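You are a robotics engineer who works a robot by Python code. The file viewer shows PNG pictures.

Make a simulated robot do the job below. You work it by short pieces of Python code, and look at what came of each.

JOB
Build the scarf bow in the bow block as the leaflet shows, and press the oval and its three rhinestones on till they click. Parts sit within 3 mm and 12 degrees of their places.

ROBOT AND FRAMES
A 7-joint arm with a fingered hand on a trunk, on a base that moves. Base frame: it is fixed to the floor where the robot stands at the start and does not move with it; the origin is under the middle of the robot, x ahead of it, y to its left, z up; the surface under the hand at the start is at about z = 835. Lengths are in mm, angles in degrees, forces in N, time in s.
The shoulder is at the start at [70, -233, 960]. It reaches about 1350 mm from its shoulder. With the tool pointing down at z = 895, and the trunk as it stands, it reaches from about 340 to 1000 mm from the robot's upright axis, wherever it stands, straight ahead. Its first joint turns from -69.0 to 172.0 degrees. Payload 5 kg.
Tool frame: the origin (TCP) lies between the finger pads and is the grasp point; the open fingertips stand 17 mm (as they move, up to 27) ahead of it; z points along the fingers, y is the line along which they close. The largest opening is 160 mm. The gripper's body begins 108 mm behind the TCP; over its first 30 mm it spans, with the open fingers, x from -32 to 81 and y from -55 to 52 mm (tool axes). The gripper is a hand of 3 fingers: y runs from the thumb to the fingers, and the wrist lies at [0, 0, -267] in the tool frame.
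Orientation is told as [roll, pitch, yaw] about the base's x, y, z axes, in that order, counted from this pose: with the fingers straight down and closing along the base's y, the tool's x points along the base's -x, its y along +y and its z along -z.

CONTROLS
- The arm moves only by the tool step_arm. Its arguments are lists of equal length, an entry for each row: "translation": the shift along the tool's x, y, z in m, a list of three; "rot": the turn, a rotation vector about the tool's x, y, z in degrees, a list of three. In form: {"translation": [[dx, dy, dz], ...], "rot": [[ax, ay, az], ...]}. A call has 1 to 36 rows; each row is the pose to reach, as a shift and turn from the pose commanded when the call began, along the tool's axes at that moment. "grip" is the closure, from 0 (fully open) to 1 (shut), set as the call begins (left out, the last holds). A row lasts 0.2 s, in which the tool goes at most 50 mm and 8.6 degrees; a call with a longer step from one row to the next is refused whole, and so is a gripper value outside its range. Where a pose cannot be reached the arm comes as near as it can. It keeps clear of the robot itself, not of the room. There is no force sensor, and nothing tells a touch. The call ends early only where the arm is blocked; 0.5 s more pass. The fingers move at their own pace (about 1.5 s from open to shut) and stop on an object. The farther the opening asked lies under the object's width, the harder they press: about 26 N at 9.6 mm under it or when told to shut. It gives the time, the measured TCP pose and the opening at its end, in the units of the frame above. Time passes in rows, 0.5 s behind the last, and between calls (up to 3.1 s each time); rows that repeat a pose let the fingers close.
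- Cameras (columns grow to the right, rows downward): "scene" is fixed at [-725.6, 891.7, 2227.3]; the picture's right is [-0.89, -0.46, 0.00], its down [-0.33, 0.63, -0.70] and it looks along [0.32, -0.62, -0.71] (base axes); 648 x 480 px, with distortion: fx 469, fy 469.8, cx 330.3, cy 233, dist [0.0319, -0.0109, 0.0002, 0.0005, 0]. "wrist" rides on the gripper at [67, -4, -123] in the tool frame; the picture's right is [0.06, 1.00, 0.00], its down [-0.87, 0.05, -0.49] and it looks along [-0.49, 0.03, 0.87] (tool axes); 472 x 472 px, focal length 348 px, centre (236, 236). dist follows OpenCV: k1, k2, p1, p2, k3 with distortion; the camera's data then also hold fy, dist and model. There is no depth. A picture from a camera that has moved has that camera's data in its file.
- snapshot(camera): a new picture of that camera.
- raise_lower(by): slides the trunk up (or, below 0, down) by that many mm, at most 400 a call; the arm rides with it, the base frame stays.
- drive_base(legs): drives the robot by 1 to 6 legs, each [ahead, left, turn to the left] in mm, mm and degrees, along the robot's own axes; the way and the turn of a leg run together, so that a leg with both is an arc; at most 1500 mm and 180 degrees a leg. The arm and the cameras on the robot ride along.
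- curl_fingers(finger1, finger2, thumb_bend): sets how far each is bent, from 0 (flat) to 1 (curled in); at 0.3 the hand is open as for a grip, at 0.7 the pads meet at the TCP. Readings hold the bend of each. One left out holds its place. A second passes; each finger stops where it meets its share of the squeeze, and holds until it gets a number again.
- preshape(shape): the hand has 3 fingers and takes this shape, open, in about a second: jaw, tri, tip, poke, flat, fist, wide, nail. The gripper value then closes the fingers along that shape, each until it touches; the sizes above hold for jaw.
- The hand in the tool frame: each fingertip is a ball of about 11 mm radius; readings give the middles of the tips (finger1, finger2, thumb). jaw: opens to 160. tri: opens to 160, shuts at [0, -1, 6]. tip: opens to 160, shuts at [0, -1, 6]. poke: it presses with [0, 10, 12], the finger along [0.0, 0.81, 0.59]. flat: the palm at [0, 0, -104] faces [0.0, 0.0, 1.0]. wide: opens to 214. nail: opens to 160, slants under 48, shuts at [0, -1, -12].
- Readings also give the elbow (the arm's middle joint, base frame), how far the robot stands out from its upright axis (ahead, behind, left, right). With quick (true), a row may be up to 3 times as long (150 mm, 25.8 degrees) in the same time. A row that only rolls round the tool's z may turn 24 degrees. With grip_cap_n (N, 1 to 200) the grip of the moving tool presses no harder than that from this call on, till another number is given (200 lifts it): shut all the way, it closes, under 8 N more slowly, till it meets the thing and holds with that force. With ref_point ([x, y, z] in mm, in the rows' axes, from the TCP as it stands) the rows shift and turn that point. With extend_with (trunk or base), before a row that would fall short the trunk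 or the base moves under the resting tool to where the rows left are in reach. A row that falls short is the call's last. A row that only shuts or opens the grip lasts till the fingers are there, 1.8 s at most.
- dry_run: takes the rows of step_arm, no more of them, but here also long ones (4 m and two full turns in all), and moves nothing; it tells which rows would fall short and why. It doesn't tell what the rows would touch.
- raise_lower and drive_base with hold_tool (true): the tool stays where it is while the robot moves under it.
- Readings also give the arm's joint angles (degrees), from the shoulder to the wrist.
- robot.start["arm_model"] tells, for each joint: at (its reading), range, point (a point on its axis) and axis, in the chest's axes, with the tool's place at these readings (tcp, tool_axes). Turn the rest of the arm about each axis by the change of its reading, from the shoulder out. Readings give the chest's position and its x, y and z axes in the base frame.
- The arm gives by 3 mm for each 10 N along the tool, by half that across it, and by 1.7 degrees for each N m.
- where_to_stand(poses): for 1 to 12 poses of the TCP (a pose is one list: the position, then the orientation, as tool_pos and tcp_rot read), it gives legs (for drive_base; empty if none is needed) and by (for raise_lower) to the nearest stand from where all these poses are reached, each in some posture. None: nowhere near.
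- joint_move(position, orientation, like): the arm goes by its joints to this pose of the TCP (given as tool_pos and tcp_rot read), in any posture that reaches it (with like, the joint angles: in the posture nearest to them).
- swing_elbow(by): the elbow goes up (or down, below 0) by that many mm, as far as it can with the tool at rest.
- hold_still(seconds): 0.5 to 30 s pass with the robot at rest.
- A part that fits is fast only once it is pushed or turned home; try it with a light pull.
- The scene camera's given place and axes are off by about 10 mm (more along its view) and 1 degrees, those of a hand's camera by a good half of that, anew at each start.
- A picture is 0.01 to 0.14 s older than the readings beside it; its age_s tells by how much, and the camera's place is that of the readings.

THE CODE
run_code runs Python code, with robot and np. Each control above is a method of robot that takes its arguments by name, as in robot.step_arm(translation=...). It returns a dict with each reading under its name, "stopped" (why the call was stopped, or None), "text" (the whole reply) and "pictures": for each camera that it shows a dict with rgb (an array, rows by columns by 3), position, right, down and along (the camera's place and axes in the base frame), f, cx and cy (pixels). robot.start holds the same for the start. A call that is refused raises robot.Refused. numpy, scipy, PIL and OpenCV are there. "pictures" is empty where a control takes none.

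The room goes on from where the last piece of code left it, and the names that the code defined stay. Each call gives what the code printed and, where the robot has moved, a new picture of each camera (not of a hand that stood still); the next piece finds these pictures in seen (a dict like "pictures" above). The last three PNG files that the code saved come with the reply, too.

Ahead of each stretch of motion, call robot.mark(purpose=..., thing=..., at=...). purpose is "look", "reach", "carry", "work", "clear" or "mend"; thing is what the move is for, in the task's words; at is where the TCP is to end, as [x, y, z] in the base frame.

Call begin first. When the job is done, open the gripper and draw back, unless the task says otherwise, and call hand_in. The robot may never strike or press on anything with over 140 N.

Request:
begin()

```text
The code runs in /workdir/runs/start0.
time_s: 0.0
tool_pos: [515.1, -613.3, 1076.6]
tcp_rot: [0.1, 0.2, 0.0]
opening: 160.0
shape: jaw
bend: [0.3, 0.3, 0.3]
fingertips: [[15.1, 90.3, 7.1], [-14.8, 90.7, 6.3], [0.7, -91.6, 5.4]]
joint angles: [4.6, 141.8, 2.0, 102.3, -83.7, 51.7, 14.1]
elbow: [70.8, -577.5, 1402.3]
trunk travel left (down, up): [-350.0, 590.0]
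robot x, y, heading: [-1.4, 0.8, 0.0]
stands out: [565.0, 280.0, 280.0, 719.0]
chest position: [2.0, -4.7, 960.4]
chest axes: [[1.0, 0.0, -0.002], [0.0, 1.0, 0.0051], [0.002, -0.0051, 1.0]]
at 0 s; pictures: scene, wrist
```

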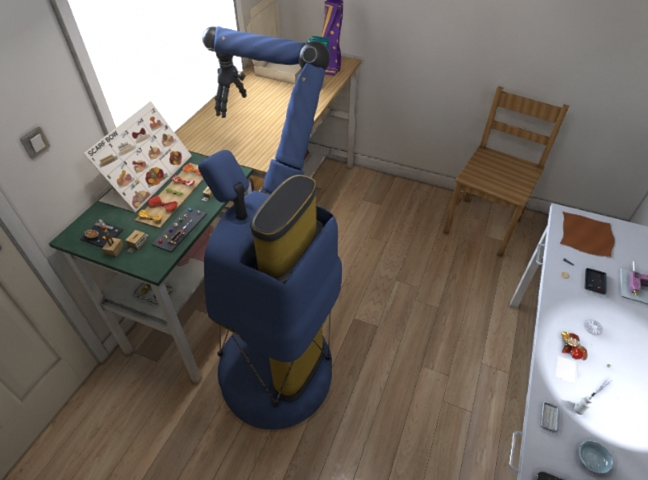

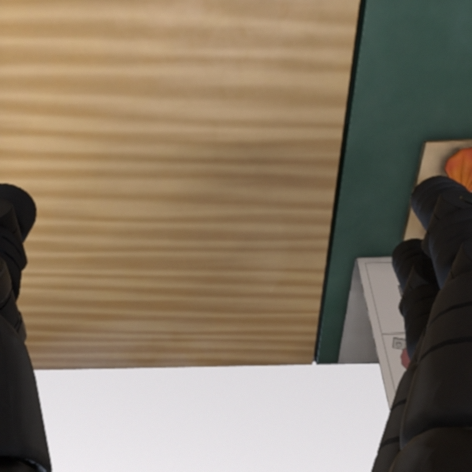

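```python
from PIL import Image
import cv2, json
st=robot.start
print({k:v for k,v in st.items() if k not in('pictures','text')})
for k,p in st['pictures'].items():
    print(k,{a:b for a,b in p.items() if a!='rgb'})
im=st['pictures']['scene']['rgb']
c=im[90:300,40:260]
Image.fromarray(c).resize((1320,1260),Image.LANCZOS).save('a.png')
```

```text
{'stopped': None, 'time_s': 0.0, 'tool_pos': [515.1, -613.3, 1076.6], 'tcp_rot': [0.1, 0.2, 0.0], 'opening': 160.0, 'shape': 'jaw', 'bend': [0.3, 0.3, 0.3], 'fingertips': [[15.1, 90.3, 7.1], [-14.8, 90.7, 6.3], [0.7, -91.6, 5.4]], 'joint angles': [4.6, 141.8, 2.0, 102.3, -83.7, 51.7, 14.1], 'elbow': [70.8, -577.5, 1402.3], 'trunk travel left (down, up)': [-350.0, 590.0], 'robot x, y, heading': [-1.4, 0.8, 0.0], 'stands out': [565.0, 280.0, 280.0, 719.0], 'chest position': [2.0, -4.7, 960.4], 'chest axes': [[1.0, 0.0, -0.002], [0.0, 1.0, 0.0051], [0.002, -0.0051, 1.0]], 'arm_model': {'at': [4.63, 141.81, 1.99, 102.3, -83.75, 51.68, 14.06], 'range': [[-66.0, 170.0], [-23.0, 147.0], [-147.0, 147.0], [2.0, 144.0], [-84.0, 84.0], [-115.0, 115.0], [-172.0, 172.0]], 'point': [[68.1, -140.4, 1.4], [68.1, -228.3, 1.8], [57.1, -331.8, 134.3], [69.1, -572.2, 447.4], [492.6, -527.6, 449.2], [510.7, -599.8, 391.5], [510.9, -600.3, 336.5]], 'axis': [[0.0, -1.0, 0.0051], [-0.9966, -0.0004, -0.0827], [-0.065, -0.6142, 0.7865], [-0.0856, 0.7886, 0.6089], [0.1484, -0.5942, 0.7905], [0.97, 0.243, 0.0006], [0.0029, -0.0092, -1.0]], 'slides': [False, False, False, False, False, False, False], 'tcp': [511.5, -602.3, 124.8], 'tool_axes': [[-1.0, -0.0001, -0.0029], [-0.0001, 1.0, -0.0092], [0.0029, -0.0092, -1.0]]}}
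scene {'position': array([-725.6,  891.7, 2227.3]), 'right': array([-0.889, -0.458,  0.   ]), 'down': array([-0.3266,  0.6339, -0.701 ]), 'along': array([ 0.3211, -0.6232, -0.7131]), 'f': 469.0, 'cx': 330.3, 'cy': 233.0, 'fy': 469.8, 'dist': array([ 0.0319, -0.0109,  0.0002,  0.0005,  0.    ]), 'model': 'radial', 'age_s': 0.037}
wrist {'position': array([ 449., -619., 1198.]), 'right': array([-0.0616,  0.9981,  0.0014]), 'down': array([0.8693, 0.0529, 0.4914]), 'along': array([ 0.4904,  0.0315, -0.8709]), 'f': 348.5, 'cx': 236.0, 'cy': 236.0, 'age_s': 0.025}
at 0 s; pictures: a.png
```

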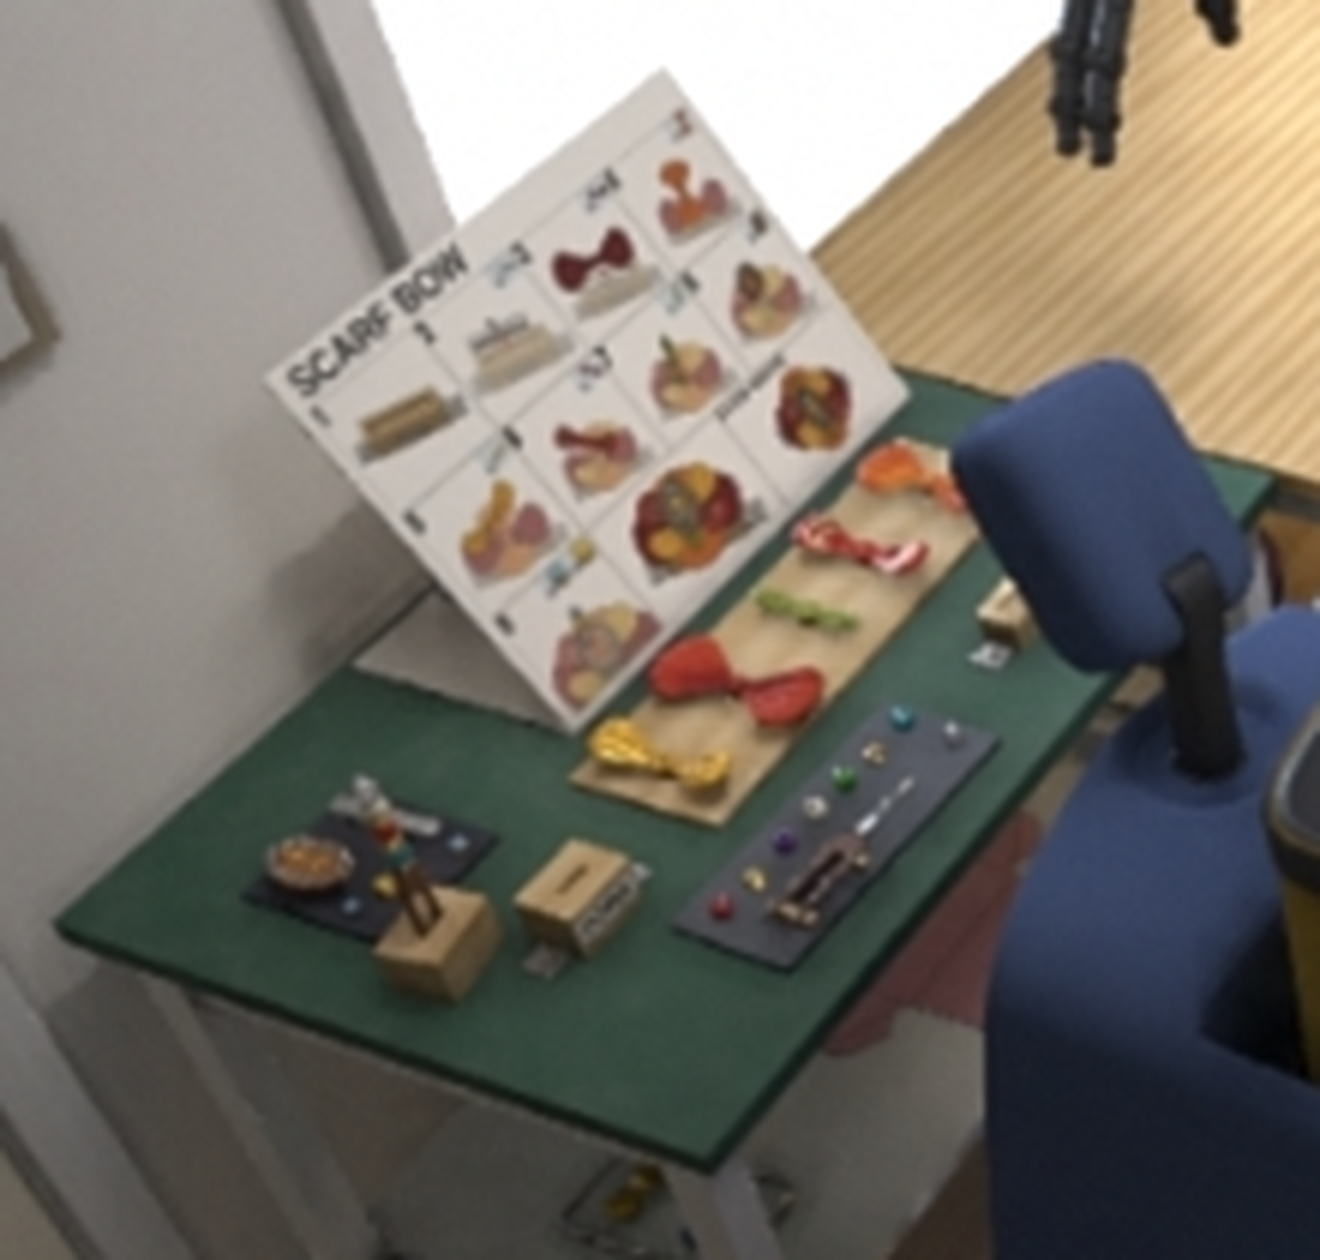

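```python
from scipy.spatial.transform import Rotation as Rot
def ray(p,u,v):
    if 'dist' in p:
        K=np.array([[p['f'],0,p['cx']],[0,p.get('fy',p['f']),p['cy']],[0,0,1]])
        x,y=cv2.undistortPoints(np.array([[[u,v]]],float),K,np.array(p['dist']))[0,0]
    else:
        x,y=(u-p['cx'])/p['f'],(v-p['cy'])/p['f']
    d=np.array(p['along'])+x*np.array(p['right'])+y*np.array(p['down'])
    return np.array(p['position'],float),d/np.linalg.norm(d)
def onz(p,u,v,z):
    o,d=ray(p,u,v); return o+d*(z-o[2])/d[2]
def proj(p,X):
    d=np.array(X,float)-p['position']
    z=d@p['along']
    x,y=d@p['right']/z,d@p['down']/z
    if 'dist' in p:
        r2=x*x+y*y;k=p['dist'];s=1+k[0]*r2+k[1]*r2*r2
        x,y=x*s,y*s
    return np.array([p['cx']+p['f']*x,p['cy']+p.get('fy',p['f'])*y])
np.set_printoptions(precision=1,suppress=True)
S=st['pictures']['scene'];W=st['pictures']['wrist']
def sc(u,v,z=835): return onz(S,40+u/6-.5,90+v/6-.5,z)
for n,uv in dict(tabFL=(712,1165),tabBL=(58,922),tabFR=(1275,478),leafBL=(572,728),leafBR=(912,395),mat1=(570,778),mat2=(718,825),matfarR=(905,440),yellow=(660,765),red=(738,688),green=(808,612),redw=(860,548),orange=(920,480),gm1=(675,925),gm2=(790,968),gm3=(1000,742),gm4=(900,700),block=(1005,635),blk2=(580,930),blk3=(440,975)).items():
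    print(n,sc(*uv))
print(onz(W,315,362,835),onz(W,362,0,835),onz(W,424,142,835),onz(W,358,258,835))
```

```text
tabFL [353.5 207.  835. ]
tabBL [885.  246.2 835. ]
tabFR [ 431.8 -534.1  835. ]
leafBL [718.1 -56.  835. ]
leafBR [ 759.2 -488.9  835. ]
mat1 [682.  -15.9 835. ]
mat2 [556.7 -27.2 835. ]
matfarR [ 725.2 -437.9  835. ]
yellow [634.9 -55.3 835. ]
red [ 641.5 -144.2  835. ]
green [ 652.9 -234.8  835. ]
redw [ 667.8 -312.9  835. ]
orange [ 681.1 -401.9  835. ]
gm1 [516.7  60.  835. ]
gm2 [421.7  55.3 835. ]
gm3 [ 434.9 -185.6  835. ]
gm4 [ 527.7 -188.3  835. ]
block [ 504.6 -281.8  835. ]
blk2 [570.1  92.6 835. ]
blk3 [622.8 165.6 835. ]
[ 863.2 -473.9  835. ] [ 412.6 -511.4  835. ] [ 529.6 -417.8  835. ] [ 675.5 -452.8  835. ]
at 0 s; pictures: none, as the robot has not moved
```

```python
from scipy.optimize import least_squares
def z2(u,v): return (40+u/6-.5,90+v/6-.5)
BL=sc(572,728);BR=sc(912,395)
e=(BR-BL)/np.linalg.norm(BR-BL); n=np.array([-e[1],e[0],0])
def res(q):
    up=q[0]*(n*np.cos(q[1])+np.array([0,0,1])*np.sin(q[1]))
    return np.r_[proj(S,BL+up)-z2(265,378),proj(S,BR+up)-z2(665,68)]
r=least_squares(res,[300,1.0]);print(r.x[0],np.degrees(r.x[1]),r.fun,n)
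R0=np.diag([-1.,1,-1])
def RM(rpy): return Rot.from_euler('xyz',rpy,degrees=True).as_matrix()@R0
def RPY(R): return Rot.from_matrix(R@R0).as_euler('xyz',degrees=True)
cmd={'p':np.array(st['tool_pos']),'R':RM(st['tcp_rot'])}
last={'r':st}
def rows_for(way,v=40,w=7.5,ease=True):
    """way: list of (p,R[,v]); returns absolute poses"""
    out=[];p0,Ra=cmd['p'],cmd['R']
    for wp in way:
        p1,R1=np.array(wp[0],float),wp[1]
        vv=wp[2] if len(wp)>2 else v
        rv=Rot.from_matrix(Ra.T@R1).as_rotvec()
        k=max(1,int(np.ceil(max(np.linalg.norm(p1-p0)/vv,np.degrees(np.linalg.norm(rv))/w)-1e-9)))
        for i in range(1,k+1):
            out.append((p0+(p1-p0)*i/k,Ra@Rot.from_rotvec(rv*i/k).as_matrix()))
        p0,Ra=p1,R1
    return out
def rel(poses):
    T=[(cmd['R'].T@(p-cmd['p'])/1000).tolist() for p,R in poses]
    A=[Rot.from_matrix(cmd['R'].T@R).as_rotvec(degrees=True).tolist() for p,R in poses]
    return T,A
def show(r):
    print('t',r['time_s'],'pos',r['tool_pos'],'rot',r['tcp_rot'],'open',r['opening'],'stopped',r['stopped'],'| cmd',cmd['p'],RPY(cmd['R']))
def go(way,v=40,w=7.5,**kw):
    poses=rows_for(way,v,w)
    T,A=rel(poses)
    r=robot.step_arm(translation=T,rot=A,**kw)
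    if r['stopped'] is None:
        cmd['p'],cmd['R']=poses[-1]
    else:
        print(r['text'])
        cmd['p'],cmd['R']=np.array(r['tool_pos']),RM(r['tcp_rot'])
    last['r']=r;show(r);return r
def dry(way,v=40,w=7.5):
    T,A=rel(rows_for(way,v,w)); r=robot.dry_run(translation=T,rot=A); print(r['text']); return r
CAM=np.array([67,-4,-123.])
dry([((560,-270,1110),RM([0,-20,0]))])
```

```text
305.35126418792765 59.93189923354159 [-0.4  0.1  0.4 -0. ] [1.  0.1 0. ]
every row is in reach
fingertips at the last pose, as now bent (base frame): [[548.0, -179.0, 1098.0], [576.0, -179.0, 1108.0], [561.0, -361.0, 1106.0]]
at 0 s; pictures: scene, wrist
```

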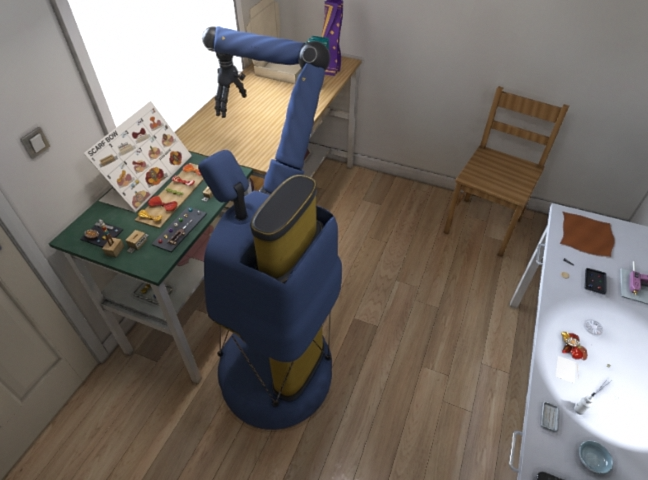

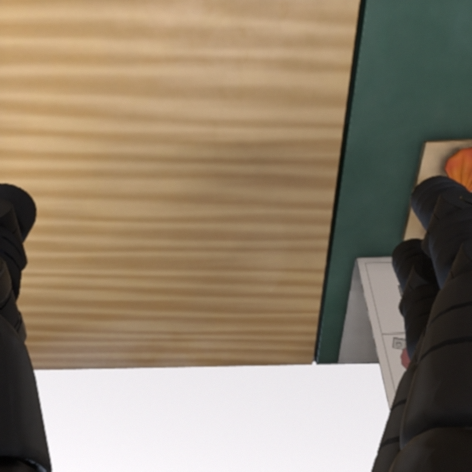

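```python
robot.mark(purpose="look",thing="leaflet",at=[620,-300,1100])
r=go([((620,-300,1100),RM([0,-22,4]))])
def up(im,box=None,s=3,name='a.png',rot=True):
    if box is not None: im=im[box[1]:box[3],box[0]:box[2]]
    if rot: im=im[::-1,::-1]
    Image.fromarray(np.ascontiguousarray(im)).resize((int(im.shape[1]*s),int(im.shape[0]*s)),Image.LANCZOS).save(name)
P={}
P['leaf']=r['pictures']['wrist']
up(P['leaf']['rgb'])
```

```text
t 3.0 pos [619.2, -298.9, 1101.3] rot [0.2, -22.1, 3.9] open 160.1 stopped None | cmd [ 620. -300. 1100.] [  0. -22.   4.]
Traceback (most recent call last):
  File "code4", line 9, in <module>
    P['leaf']=r['pictures']['wrist']
              ~~~~~~~~~~~~~^^^^^^^^^
KeyError: 'wrist'
at 3 s; pictures: scene, wrist
```

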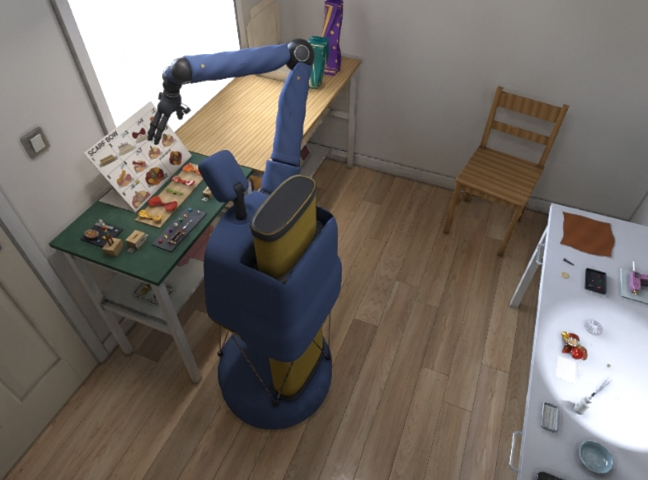

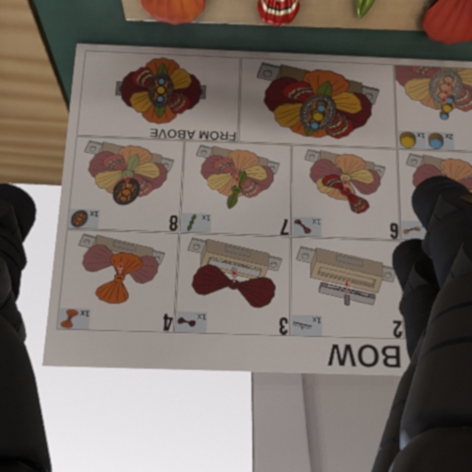

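```python
def snap(cam='wrist',n=4):
    ps=[robot.snapshot(camera=cam)['pictures'][cam] for i in range(n)]
    p=dict(ps[-1]); p['rgb']=np.mean([q['rgb'].astype(float) for q in ps],0).round().astype(np.uint8)
    p['tool']=(np.array(last['r']['tool_pos']),RM(last['r']['tcp_rot']))
    return p
P['leaf']=snap()
print({a:b for a,b in P['leaf'].items() if a!='rgb'})
up(P['leaf']['rgb'],(40,30,472,380),3.5)
```

```text
{'position': array([ 511.7, -309.3, 1192.3]), 'right': array([-0.1,  1. , -0. ]), 'down': array([0.6, 0.1, 0.8]), 'along': array([ 0.8,  0.1, -0.6]), 'f': 348.5, 'cx': 236.0, 'cy': 236.0, 'age_s': 0.024, 'tool': (array([ 619.2, -298.9, 1101.3]), array([[-0.9, -0.1,  0.4],
       [-0.1,  1. ,  0. ],
       [-0.4,  0. , -0.9]]))}
at 3 s; pictures: a.png
```

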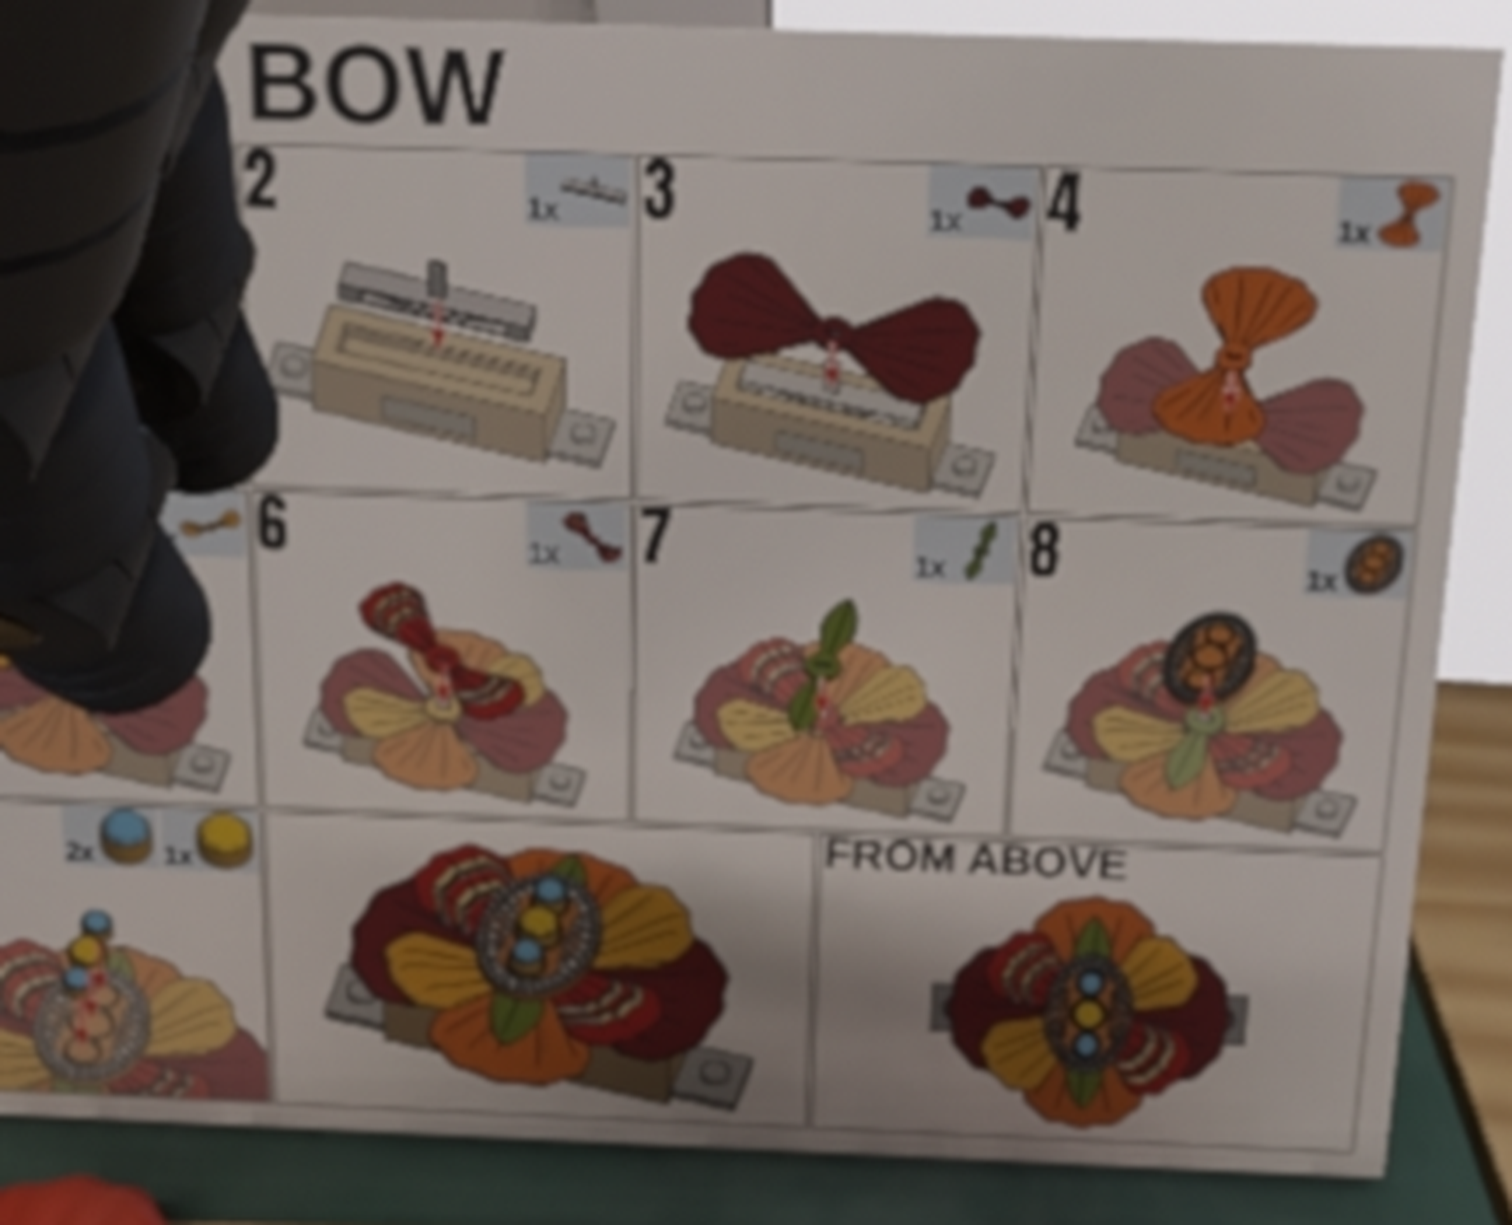

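```python
p=P['leaf']
def zb(u,v,box,s): # from rotated zoom to original
    return (box[2]-(u+.5)/s-.5, box[3]-(v+.5)/s-.5)
box=(40,30,472,380)
# grid corners: panel2 top-left, panel 4 top-right, bottom right, bottom-left of big panel
pts=[zb(*q,box,3.5) for q in [(239,144),(1452,177),(1353,1151),(273,1102)]]
rays=[ray(p,*q) for q in pts]
def res(q):
    Rm=Rot.from_rotvec(q[:3]).as_matrix(); o=q[3:6]; w=300;h=q[6]
    X=[o,o+Rm@[0,-w,0],o+Rm@[0,-w,-h],o+Rm@[0,0,-h]]
    return np.concatenate([proj(p,x)-np.array(t) for x,t in zip(X,pts)])
r=least_squares(res,[0,0.5,0,850,-150,1080,250]);print(r.x,r.fun,np.degrees(r.x[:3]))
h=r.x[6];s=5
H=cv2.getPerspectiveTransform(np.float32(pts),np.float32([[0,0],[300*s,0],[300*s,h*s],[0,h*s]]))
rect=cv2.warpPerspective(p['rgb'],H,(300*s,int(h*s)),flags=cv2.INTER_CUBIC)
rect=np.clip(rect*1.5,0,255).astype(np.uint8)
Image.fromarray(rect).save('a.png')
Image.fromarray(rect[int(h*s*2/3):,750:]).resize((1500,int(h*s*2/3)),Image.LANCZOS).save('b.png')
```

```text
[  -0.     0.5    0.1  786.  -130.1 1069.9  260.5] [ 0.1  0.1  0.1 -0.1 -0.1 -0.  -0.1  0. ] [-1.7 30.2  4.7]
at 3 s; pictures: a.png, b.png
```

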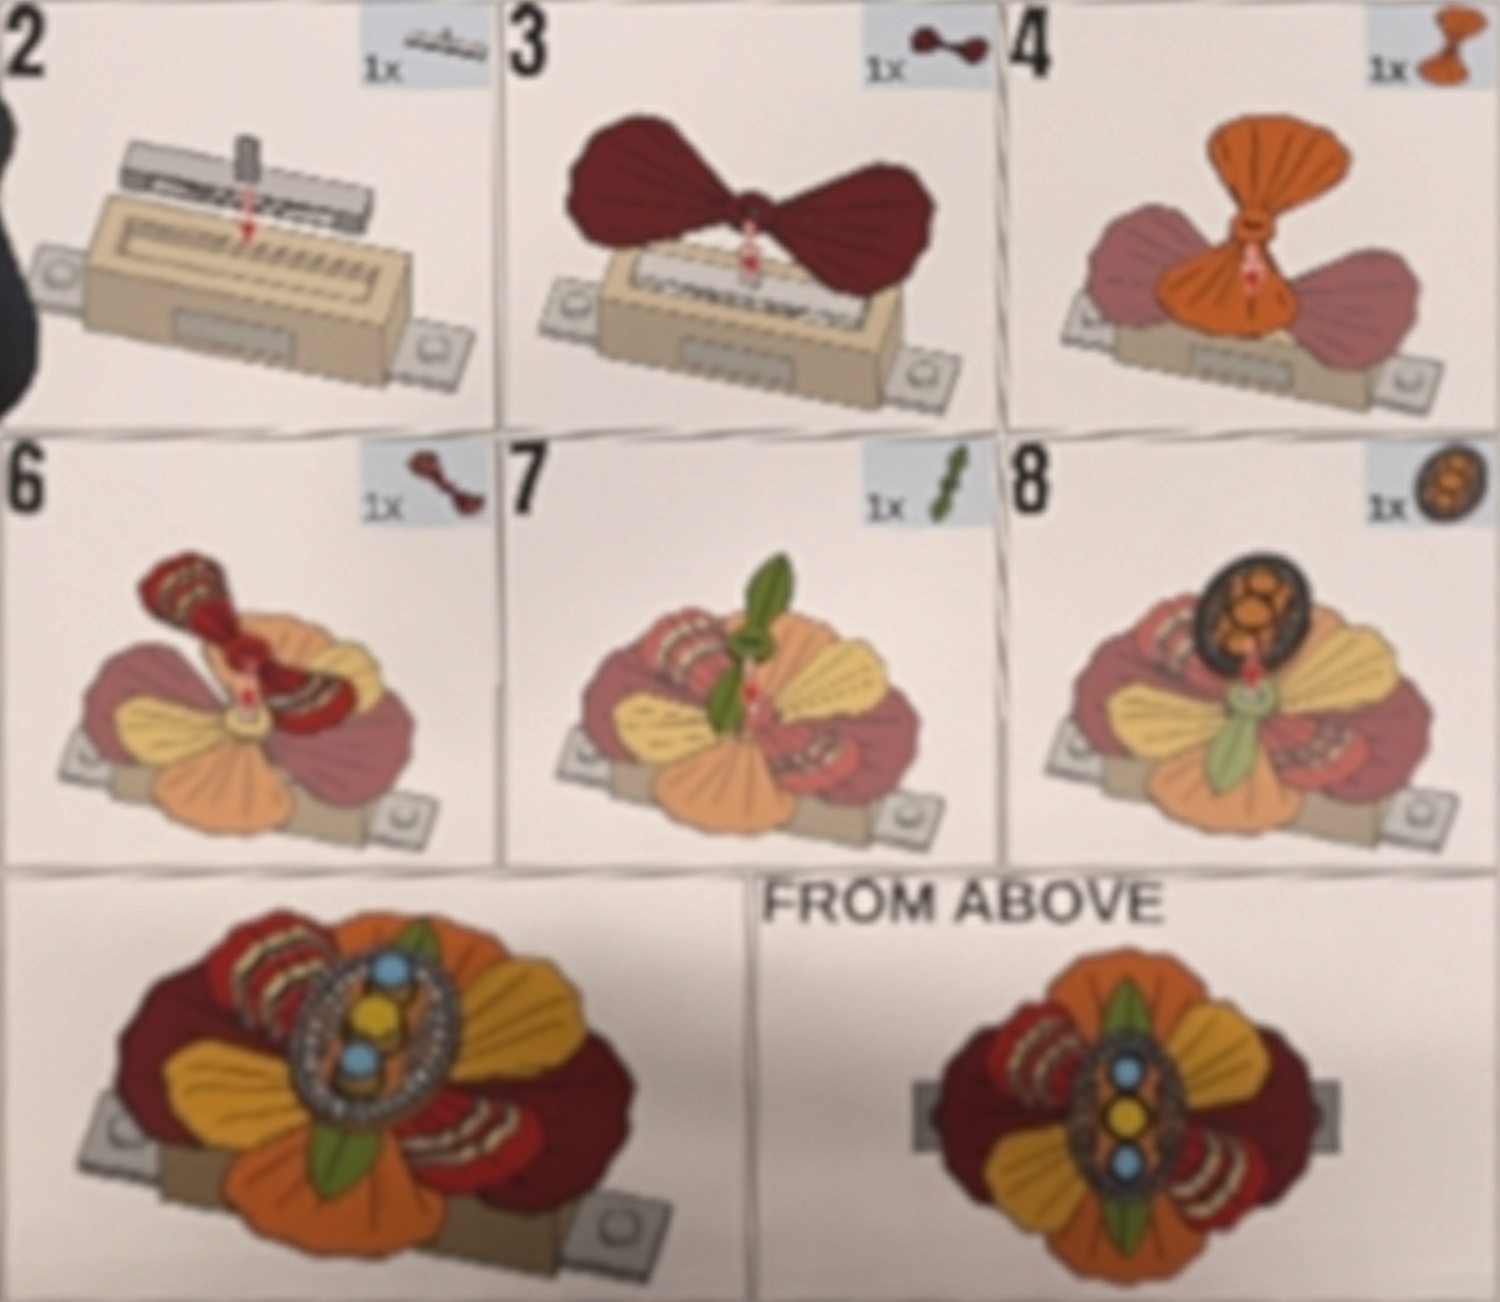

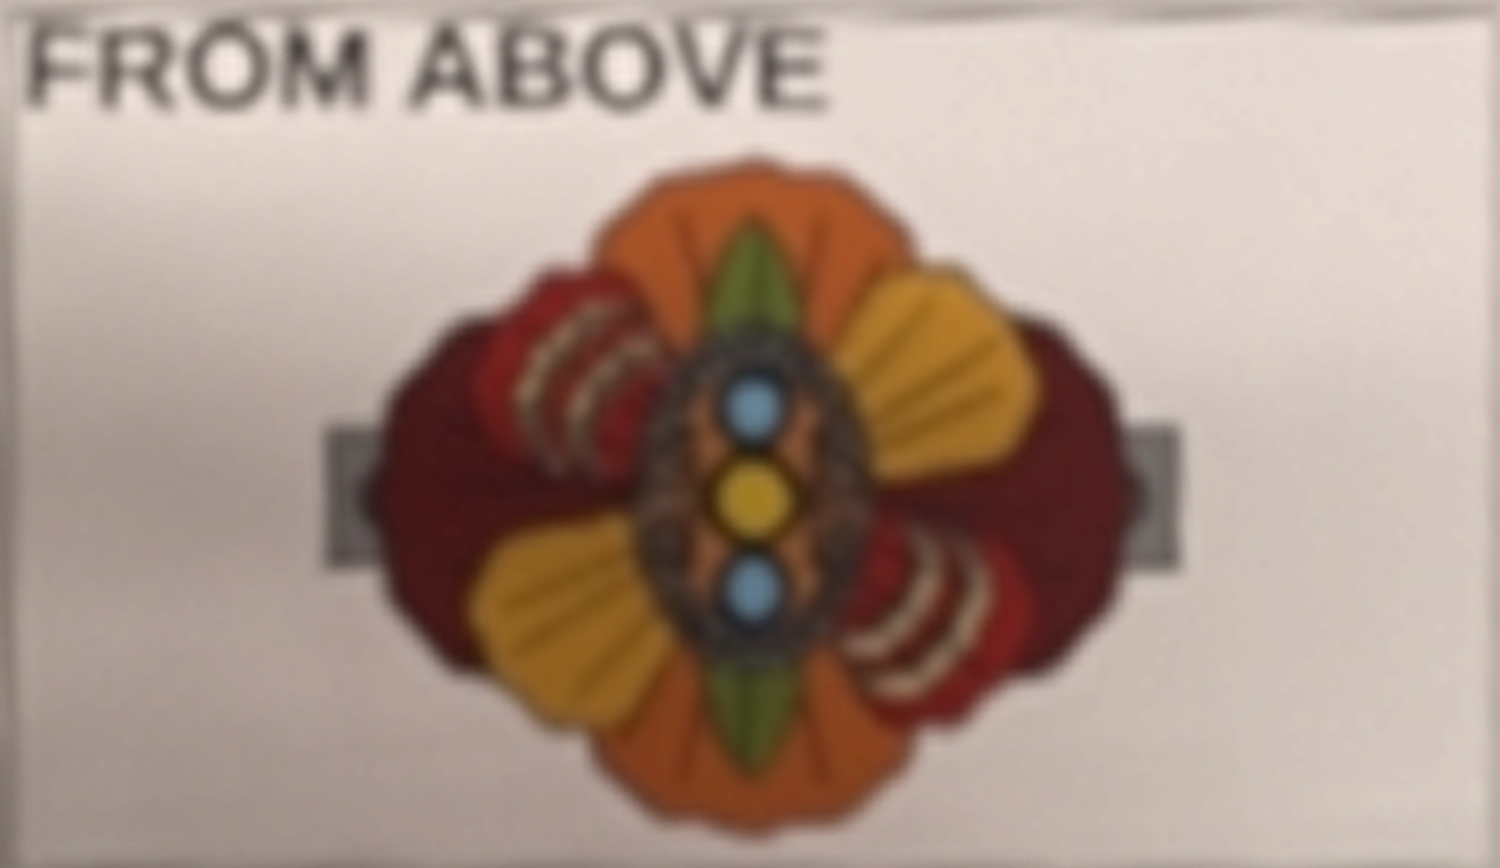

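```python
def tri(obs):
    A=np.zeros((3,3));b=np.zeros(3)
    for p,(u,v) in obs:
        o,d=ray(p,u,v);M=np.eye(3)-np.outer(d,d);A+=M;b+=M@o
    X=np.linalg.solve(A,b)
    return X,[proj(p,X)-np.array(uv) for p,uv in obs]
print(tri([(W,(357.5,257.5)),(P['leaf'],(76.5,43.5))]))
print(tri([(S,z2(912,395)),(P['leaf'],(76.5,43.5))]))
print(tri([(S,z2(665,68)),(P['leaf'],(43,365))]))
up(P['leaf']['rgb'],(0,0,472,100),3,'a.png',rot=False)
```

```text
(array([ 678.9, -452.8,  833.5]), [array([-0.4,  2.2]), array([ 0.3, -3.1])])
(array([ 647.1, -404.9,  929.6]), [array([ 3.2, -0.5]), array([17.4, 17. ])])
(array([ 942.6, -489.4, 1071.8]), [array([-0.9,  2.2]), array([-9.5,  6.8])])
at 3 s; pictures: a.png
```

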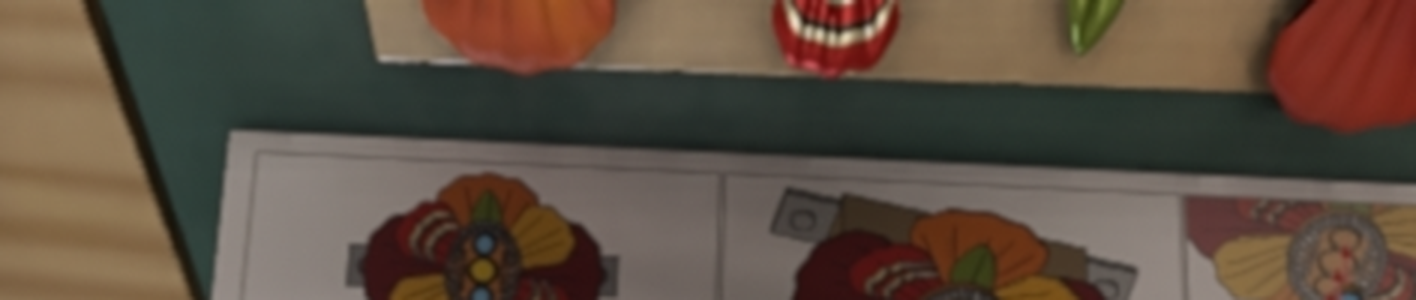

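```python
way=[((470,-235,985),RM([0,10,0]))]
d=dry(way)
if 'every row' in d['text']:
    robot.mark(purpose="look",thing="bow block",at=[470,-235,985])
    r=go(way)
    P['blk1']=snap(); up(P['blk1']['rgb'],None,3,rot=False)
```

```text
every row is in reach
fingertips at the last pose, as now bent (base frame): [[454.0, -144.0, 981.0], [484.0, -144.0, 976.0], [469.0, -326.0, 980.0]]
t 5.1 pos [474.0, -234.1, 983.3] rot [0.0, 9.9, 0.2] open 160.1 stopped None | cmd [ 470. -235.  985.] [-0. 10.  0.]
at 5 s; pictures: scene, wrist, a.png
```

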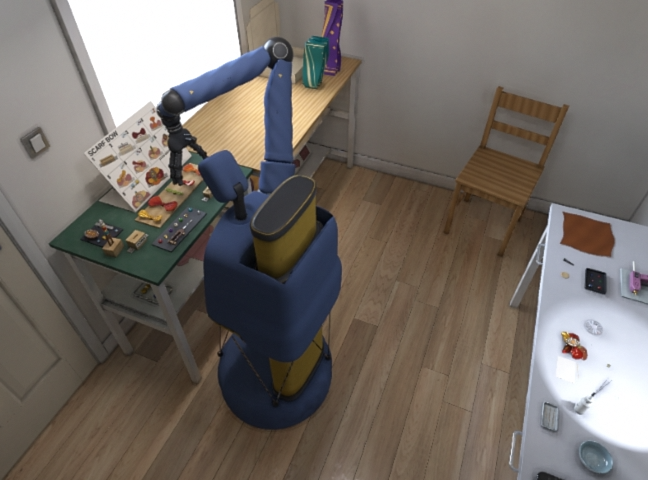

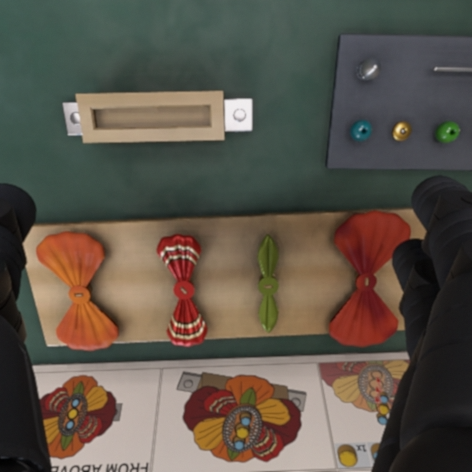

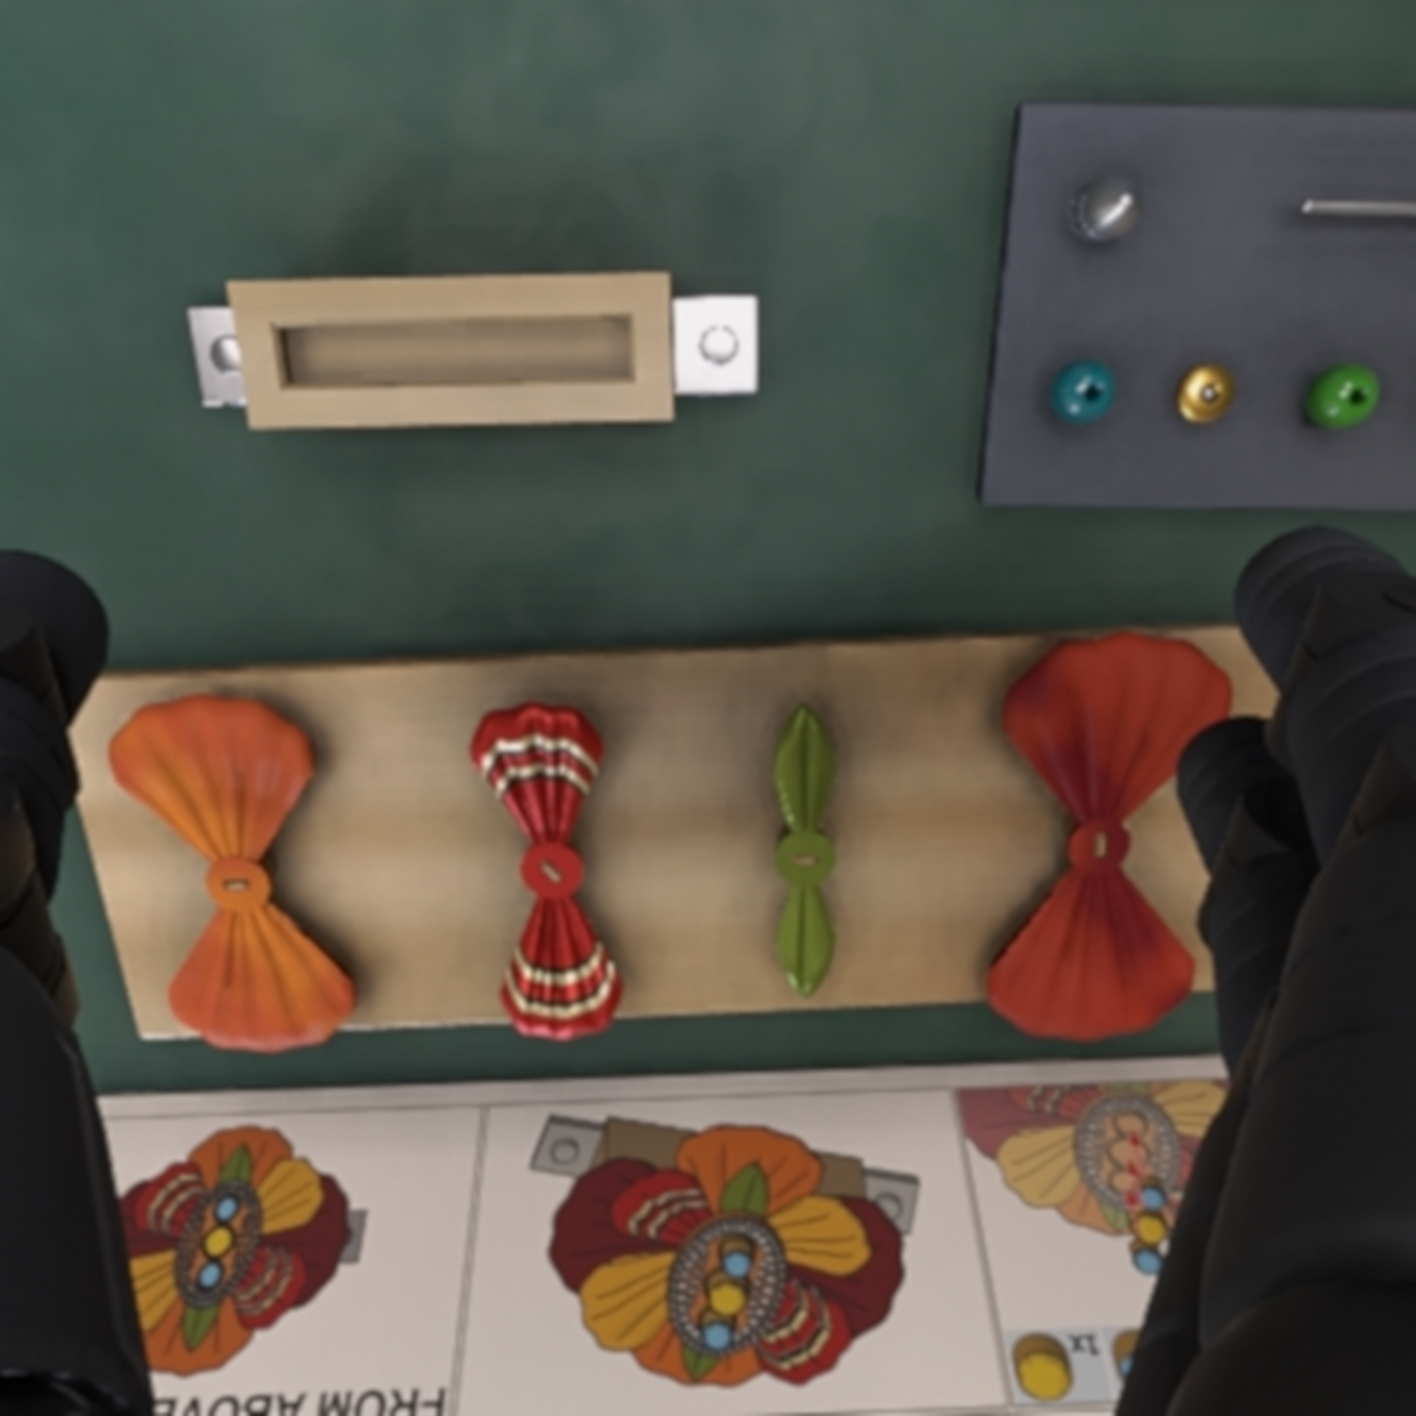

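```python
r=robot.snapshot(camera='wrist');print(r['text'], r.keys())
print(last['r']['text'])
p=P['blk1']
np.set_printoptions(precision=2,suppress=True)
print({a:b for a,b in p.items() if a!='rgb'})
def z3(u,v,s=3,o=(0,0)): return (o[0]+(u+.5)/s-.5,o[1]+(v+.5)/s-.5)
for n,uv,z in [('blk',(228,282),860),('blk',(669,272),860),('blk',(673,420),860),('blk',(249,429),860),('pocket',(275,324),860),('pocket',(632,314),860),('pocket',(634,380),860),('pocket',(283,388),860),('tab',(757,295),836),('tab',(757,392),836),('tab',(189,308),836),('tab',(204,406),836),('orange',(238,885),842),('redw',(552,871),842),('green',(805,859),842),('red',(1099,845),842)]:
    print(n,onz(p,*z3(*uv),z))
up(p['rgb'],(20,200,250,360),6,'a.png',rot=False)
up(p['rgb'],(230,200,430,360),6,'b.png',rot=False)
```

```text
taken dict_keys(['stopped', 'text', 'taken', 'pictures'])
time_s: 5.1
tool_pos: [474.0, -234.1, 983.3]
tcp_rot: [0.0, 9.9, 0.2]
opening: 160.1
shape: jaw
bend: [0.3, 0.3, 0.3]
fingertips: [[15.5, 89.6, 5.5], [-15.3, 90.4, 5.4], [0.7, -91.6, 5.4]]
joint angles: [-14.7, 142.6, 45.9, 127.8, -68.9, 58.8, 75.2]
elbow: [214.8, -553.3, 1401.5]
joints allow a turn about the tool's z of: [90.0, -240.0]
trunk travel left (down, up): [-350.0, 590.0]
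robot x, y, heading: [-1.4, 0.8, 0.0]
stands out: [579.0, 280.0, 280.0, 656.0]
chest position: [2.5, -4.0, 959.6]
chest axes: [[1.0, 0.0001, -0.0026], [-0.0001, 1.0, 0.0039], [0.0026, -0.0039, 1.0]]
{'position': array([ 428.3, -236.7, 1117.4]), 'right': array([-0.06,  1.  ,  0.01]), 'down': array([0.94, 0.06, 0.33]), 'along': array([ 0.33,  0.03, -0.94]), 'f': 348.5, 'cx': 236.0, 'cy': 236.0, 'age_s': 0.023, 'tool': (array([ 474. , -234.1,  983.3]), array([[-0.99, -0.  , -0.17],
       [-0.  ,  1.  , -0.  ],
       [ 0.17,  0.  , -0.99]]))}
blk [ 422.79 -343.42  860.  ]
blk [ 414.35 -243.63  860.  ]
blk [ 446.78 -241.06  860.  ]
blk [ 455.06 -341.37  860.  ]
pocket [ 431.13 -333.48  860.  ]
pocket [ 423.81 -251.68  860.  ]
pocket [ 438.28 -250.66  860.  ]
pocket [ 445.19 -332.67  860.  ]
tab [ 416.97 -222.01  836.  ]
tab [ 440.19 -220.2   836.  ]
tab [ 428.96 -363.59  836.  ]
tab [ 452.49 -362.16  836.  ]
orange [ 588.55 -362.75  842.  ]
redw [ 578.69 -270.39  842.  ]
green [ 570.53 -196.13  842.  ]
red [ 561.04 -110.04  842.  ]
at 5 s; pictures: a.png, b.png
```

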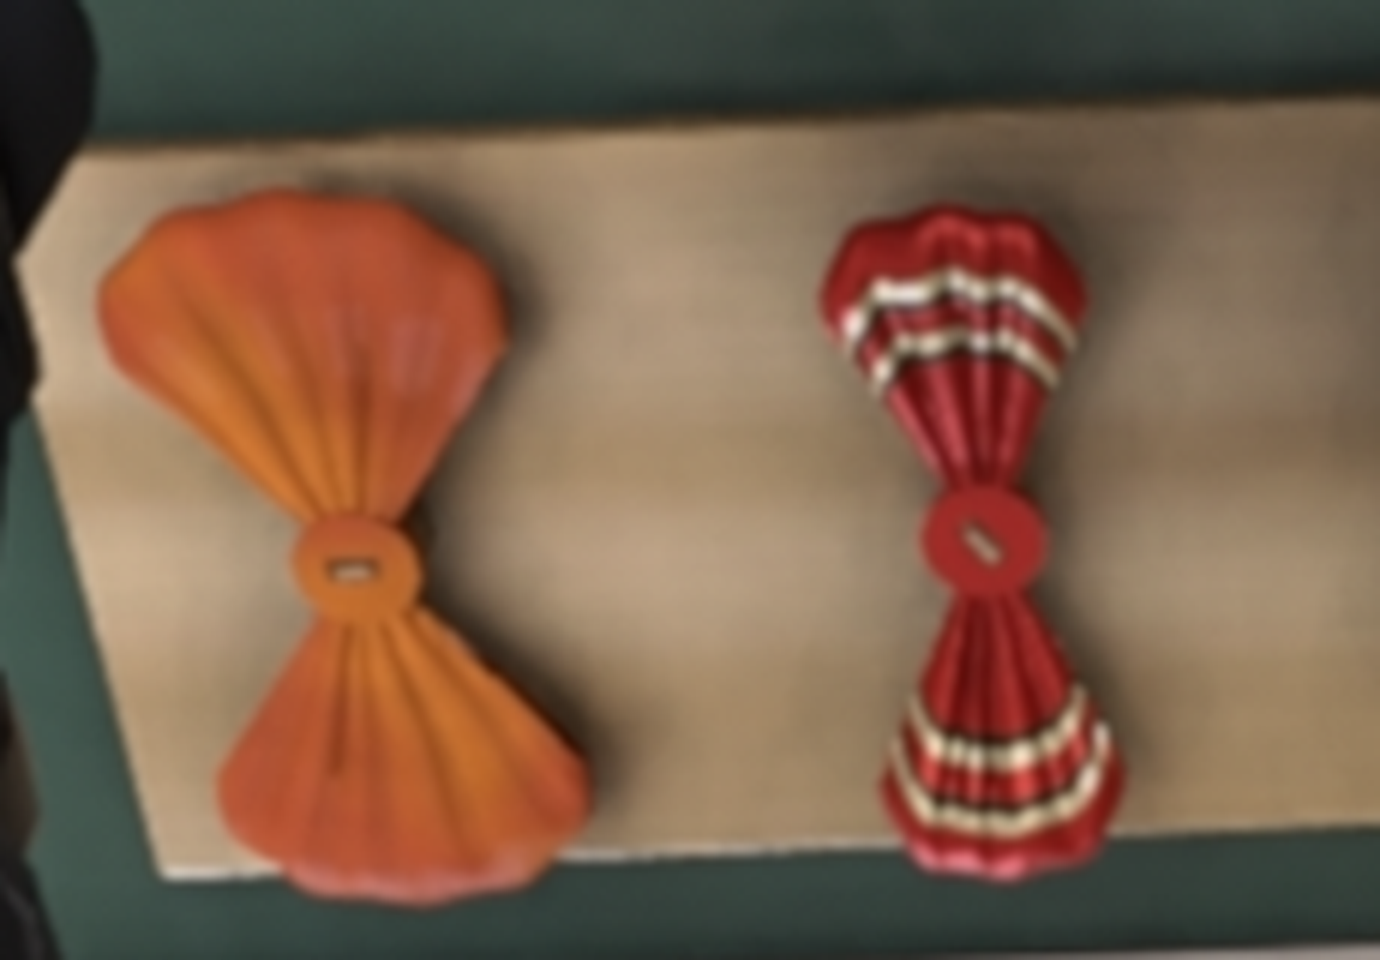

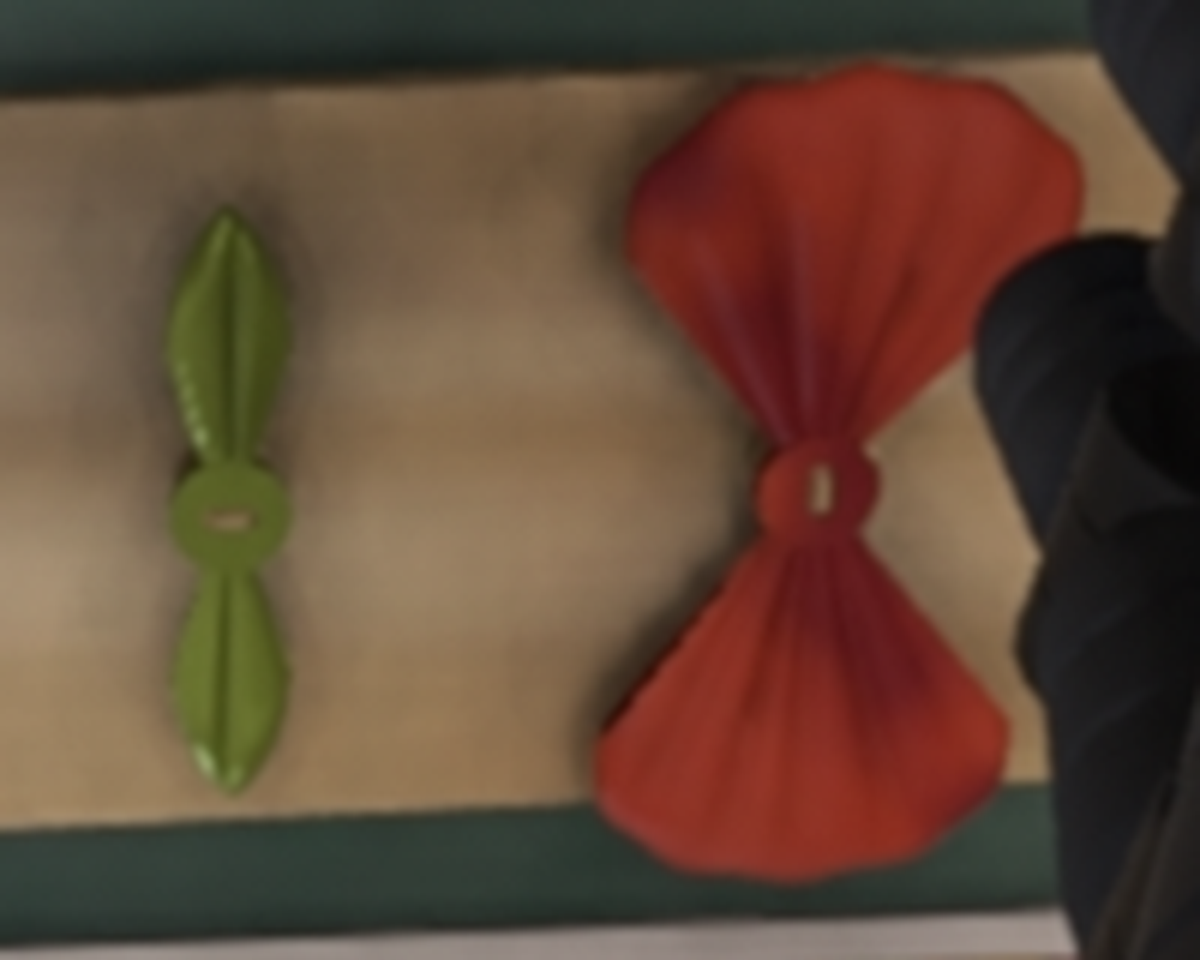

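```python
way=[((545,-50,1020),RM([0,0,0]))]
d=dry(way+[((590,130,1040),RM([0,10,0]))])
if 'every row' in d['text']:
    robot.mark(purpose="reach",thing="clip",at=[545,-50,1020])
    r=go(way)
    P['mid']=snap(); up(P['mid']['rgb'],None,3,rot=True)
    print(r['text'])
```

```text
would fall short: row 5, 6, 7, 8, 9, 10, 11 (row 5: joint 2, 5 at its end (1 is at the shoulder); short by 21.0 mm and 1.0 degrees; another posture of the arm reaches the last pose; with extend_with the robot looks for a place from which the rows are in reach)
fingertips at the last pose, as now bent (base frame): [[574.0, 221.0, 1036.0], [603.0, 221.0, 1031.0], [589.0, 39.0, 1035.0]]
at 5 s; pictures: scene, wrist
```

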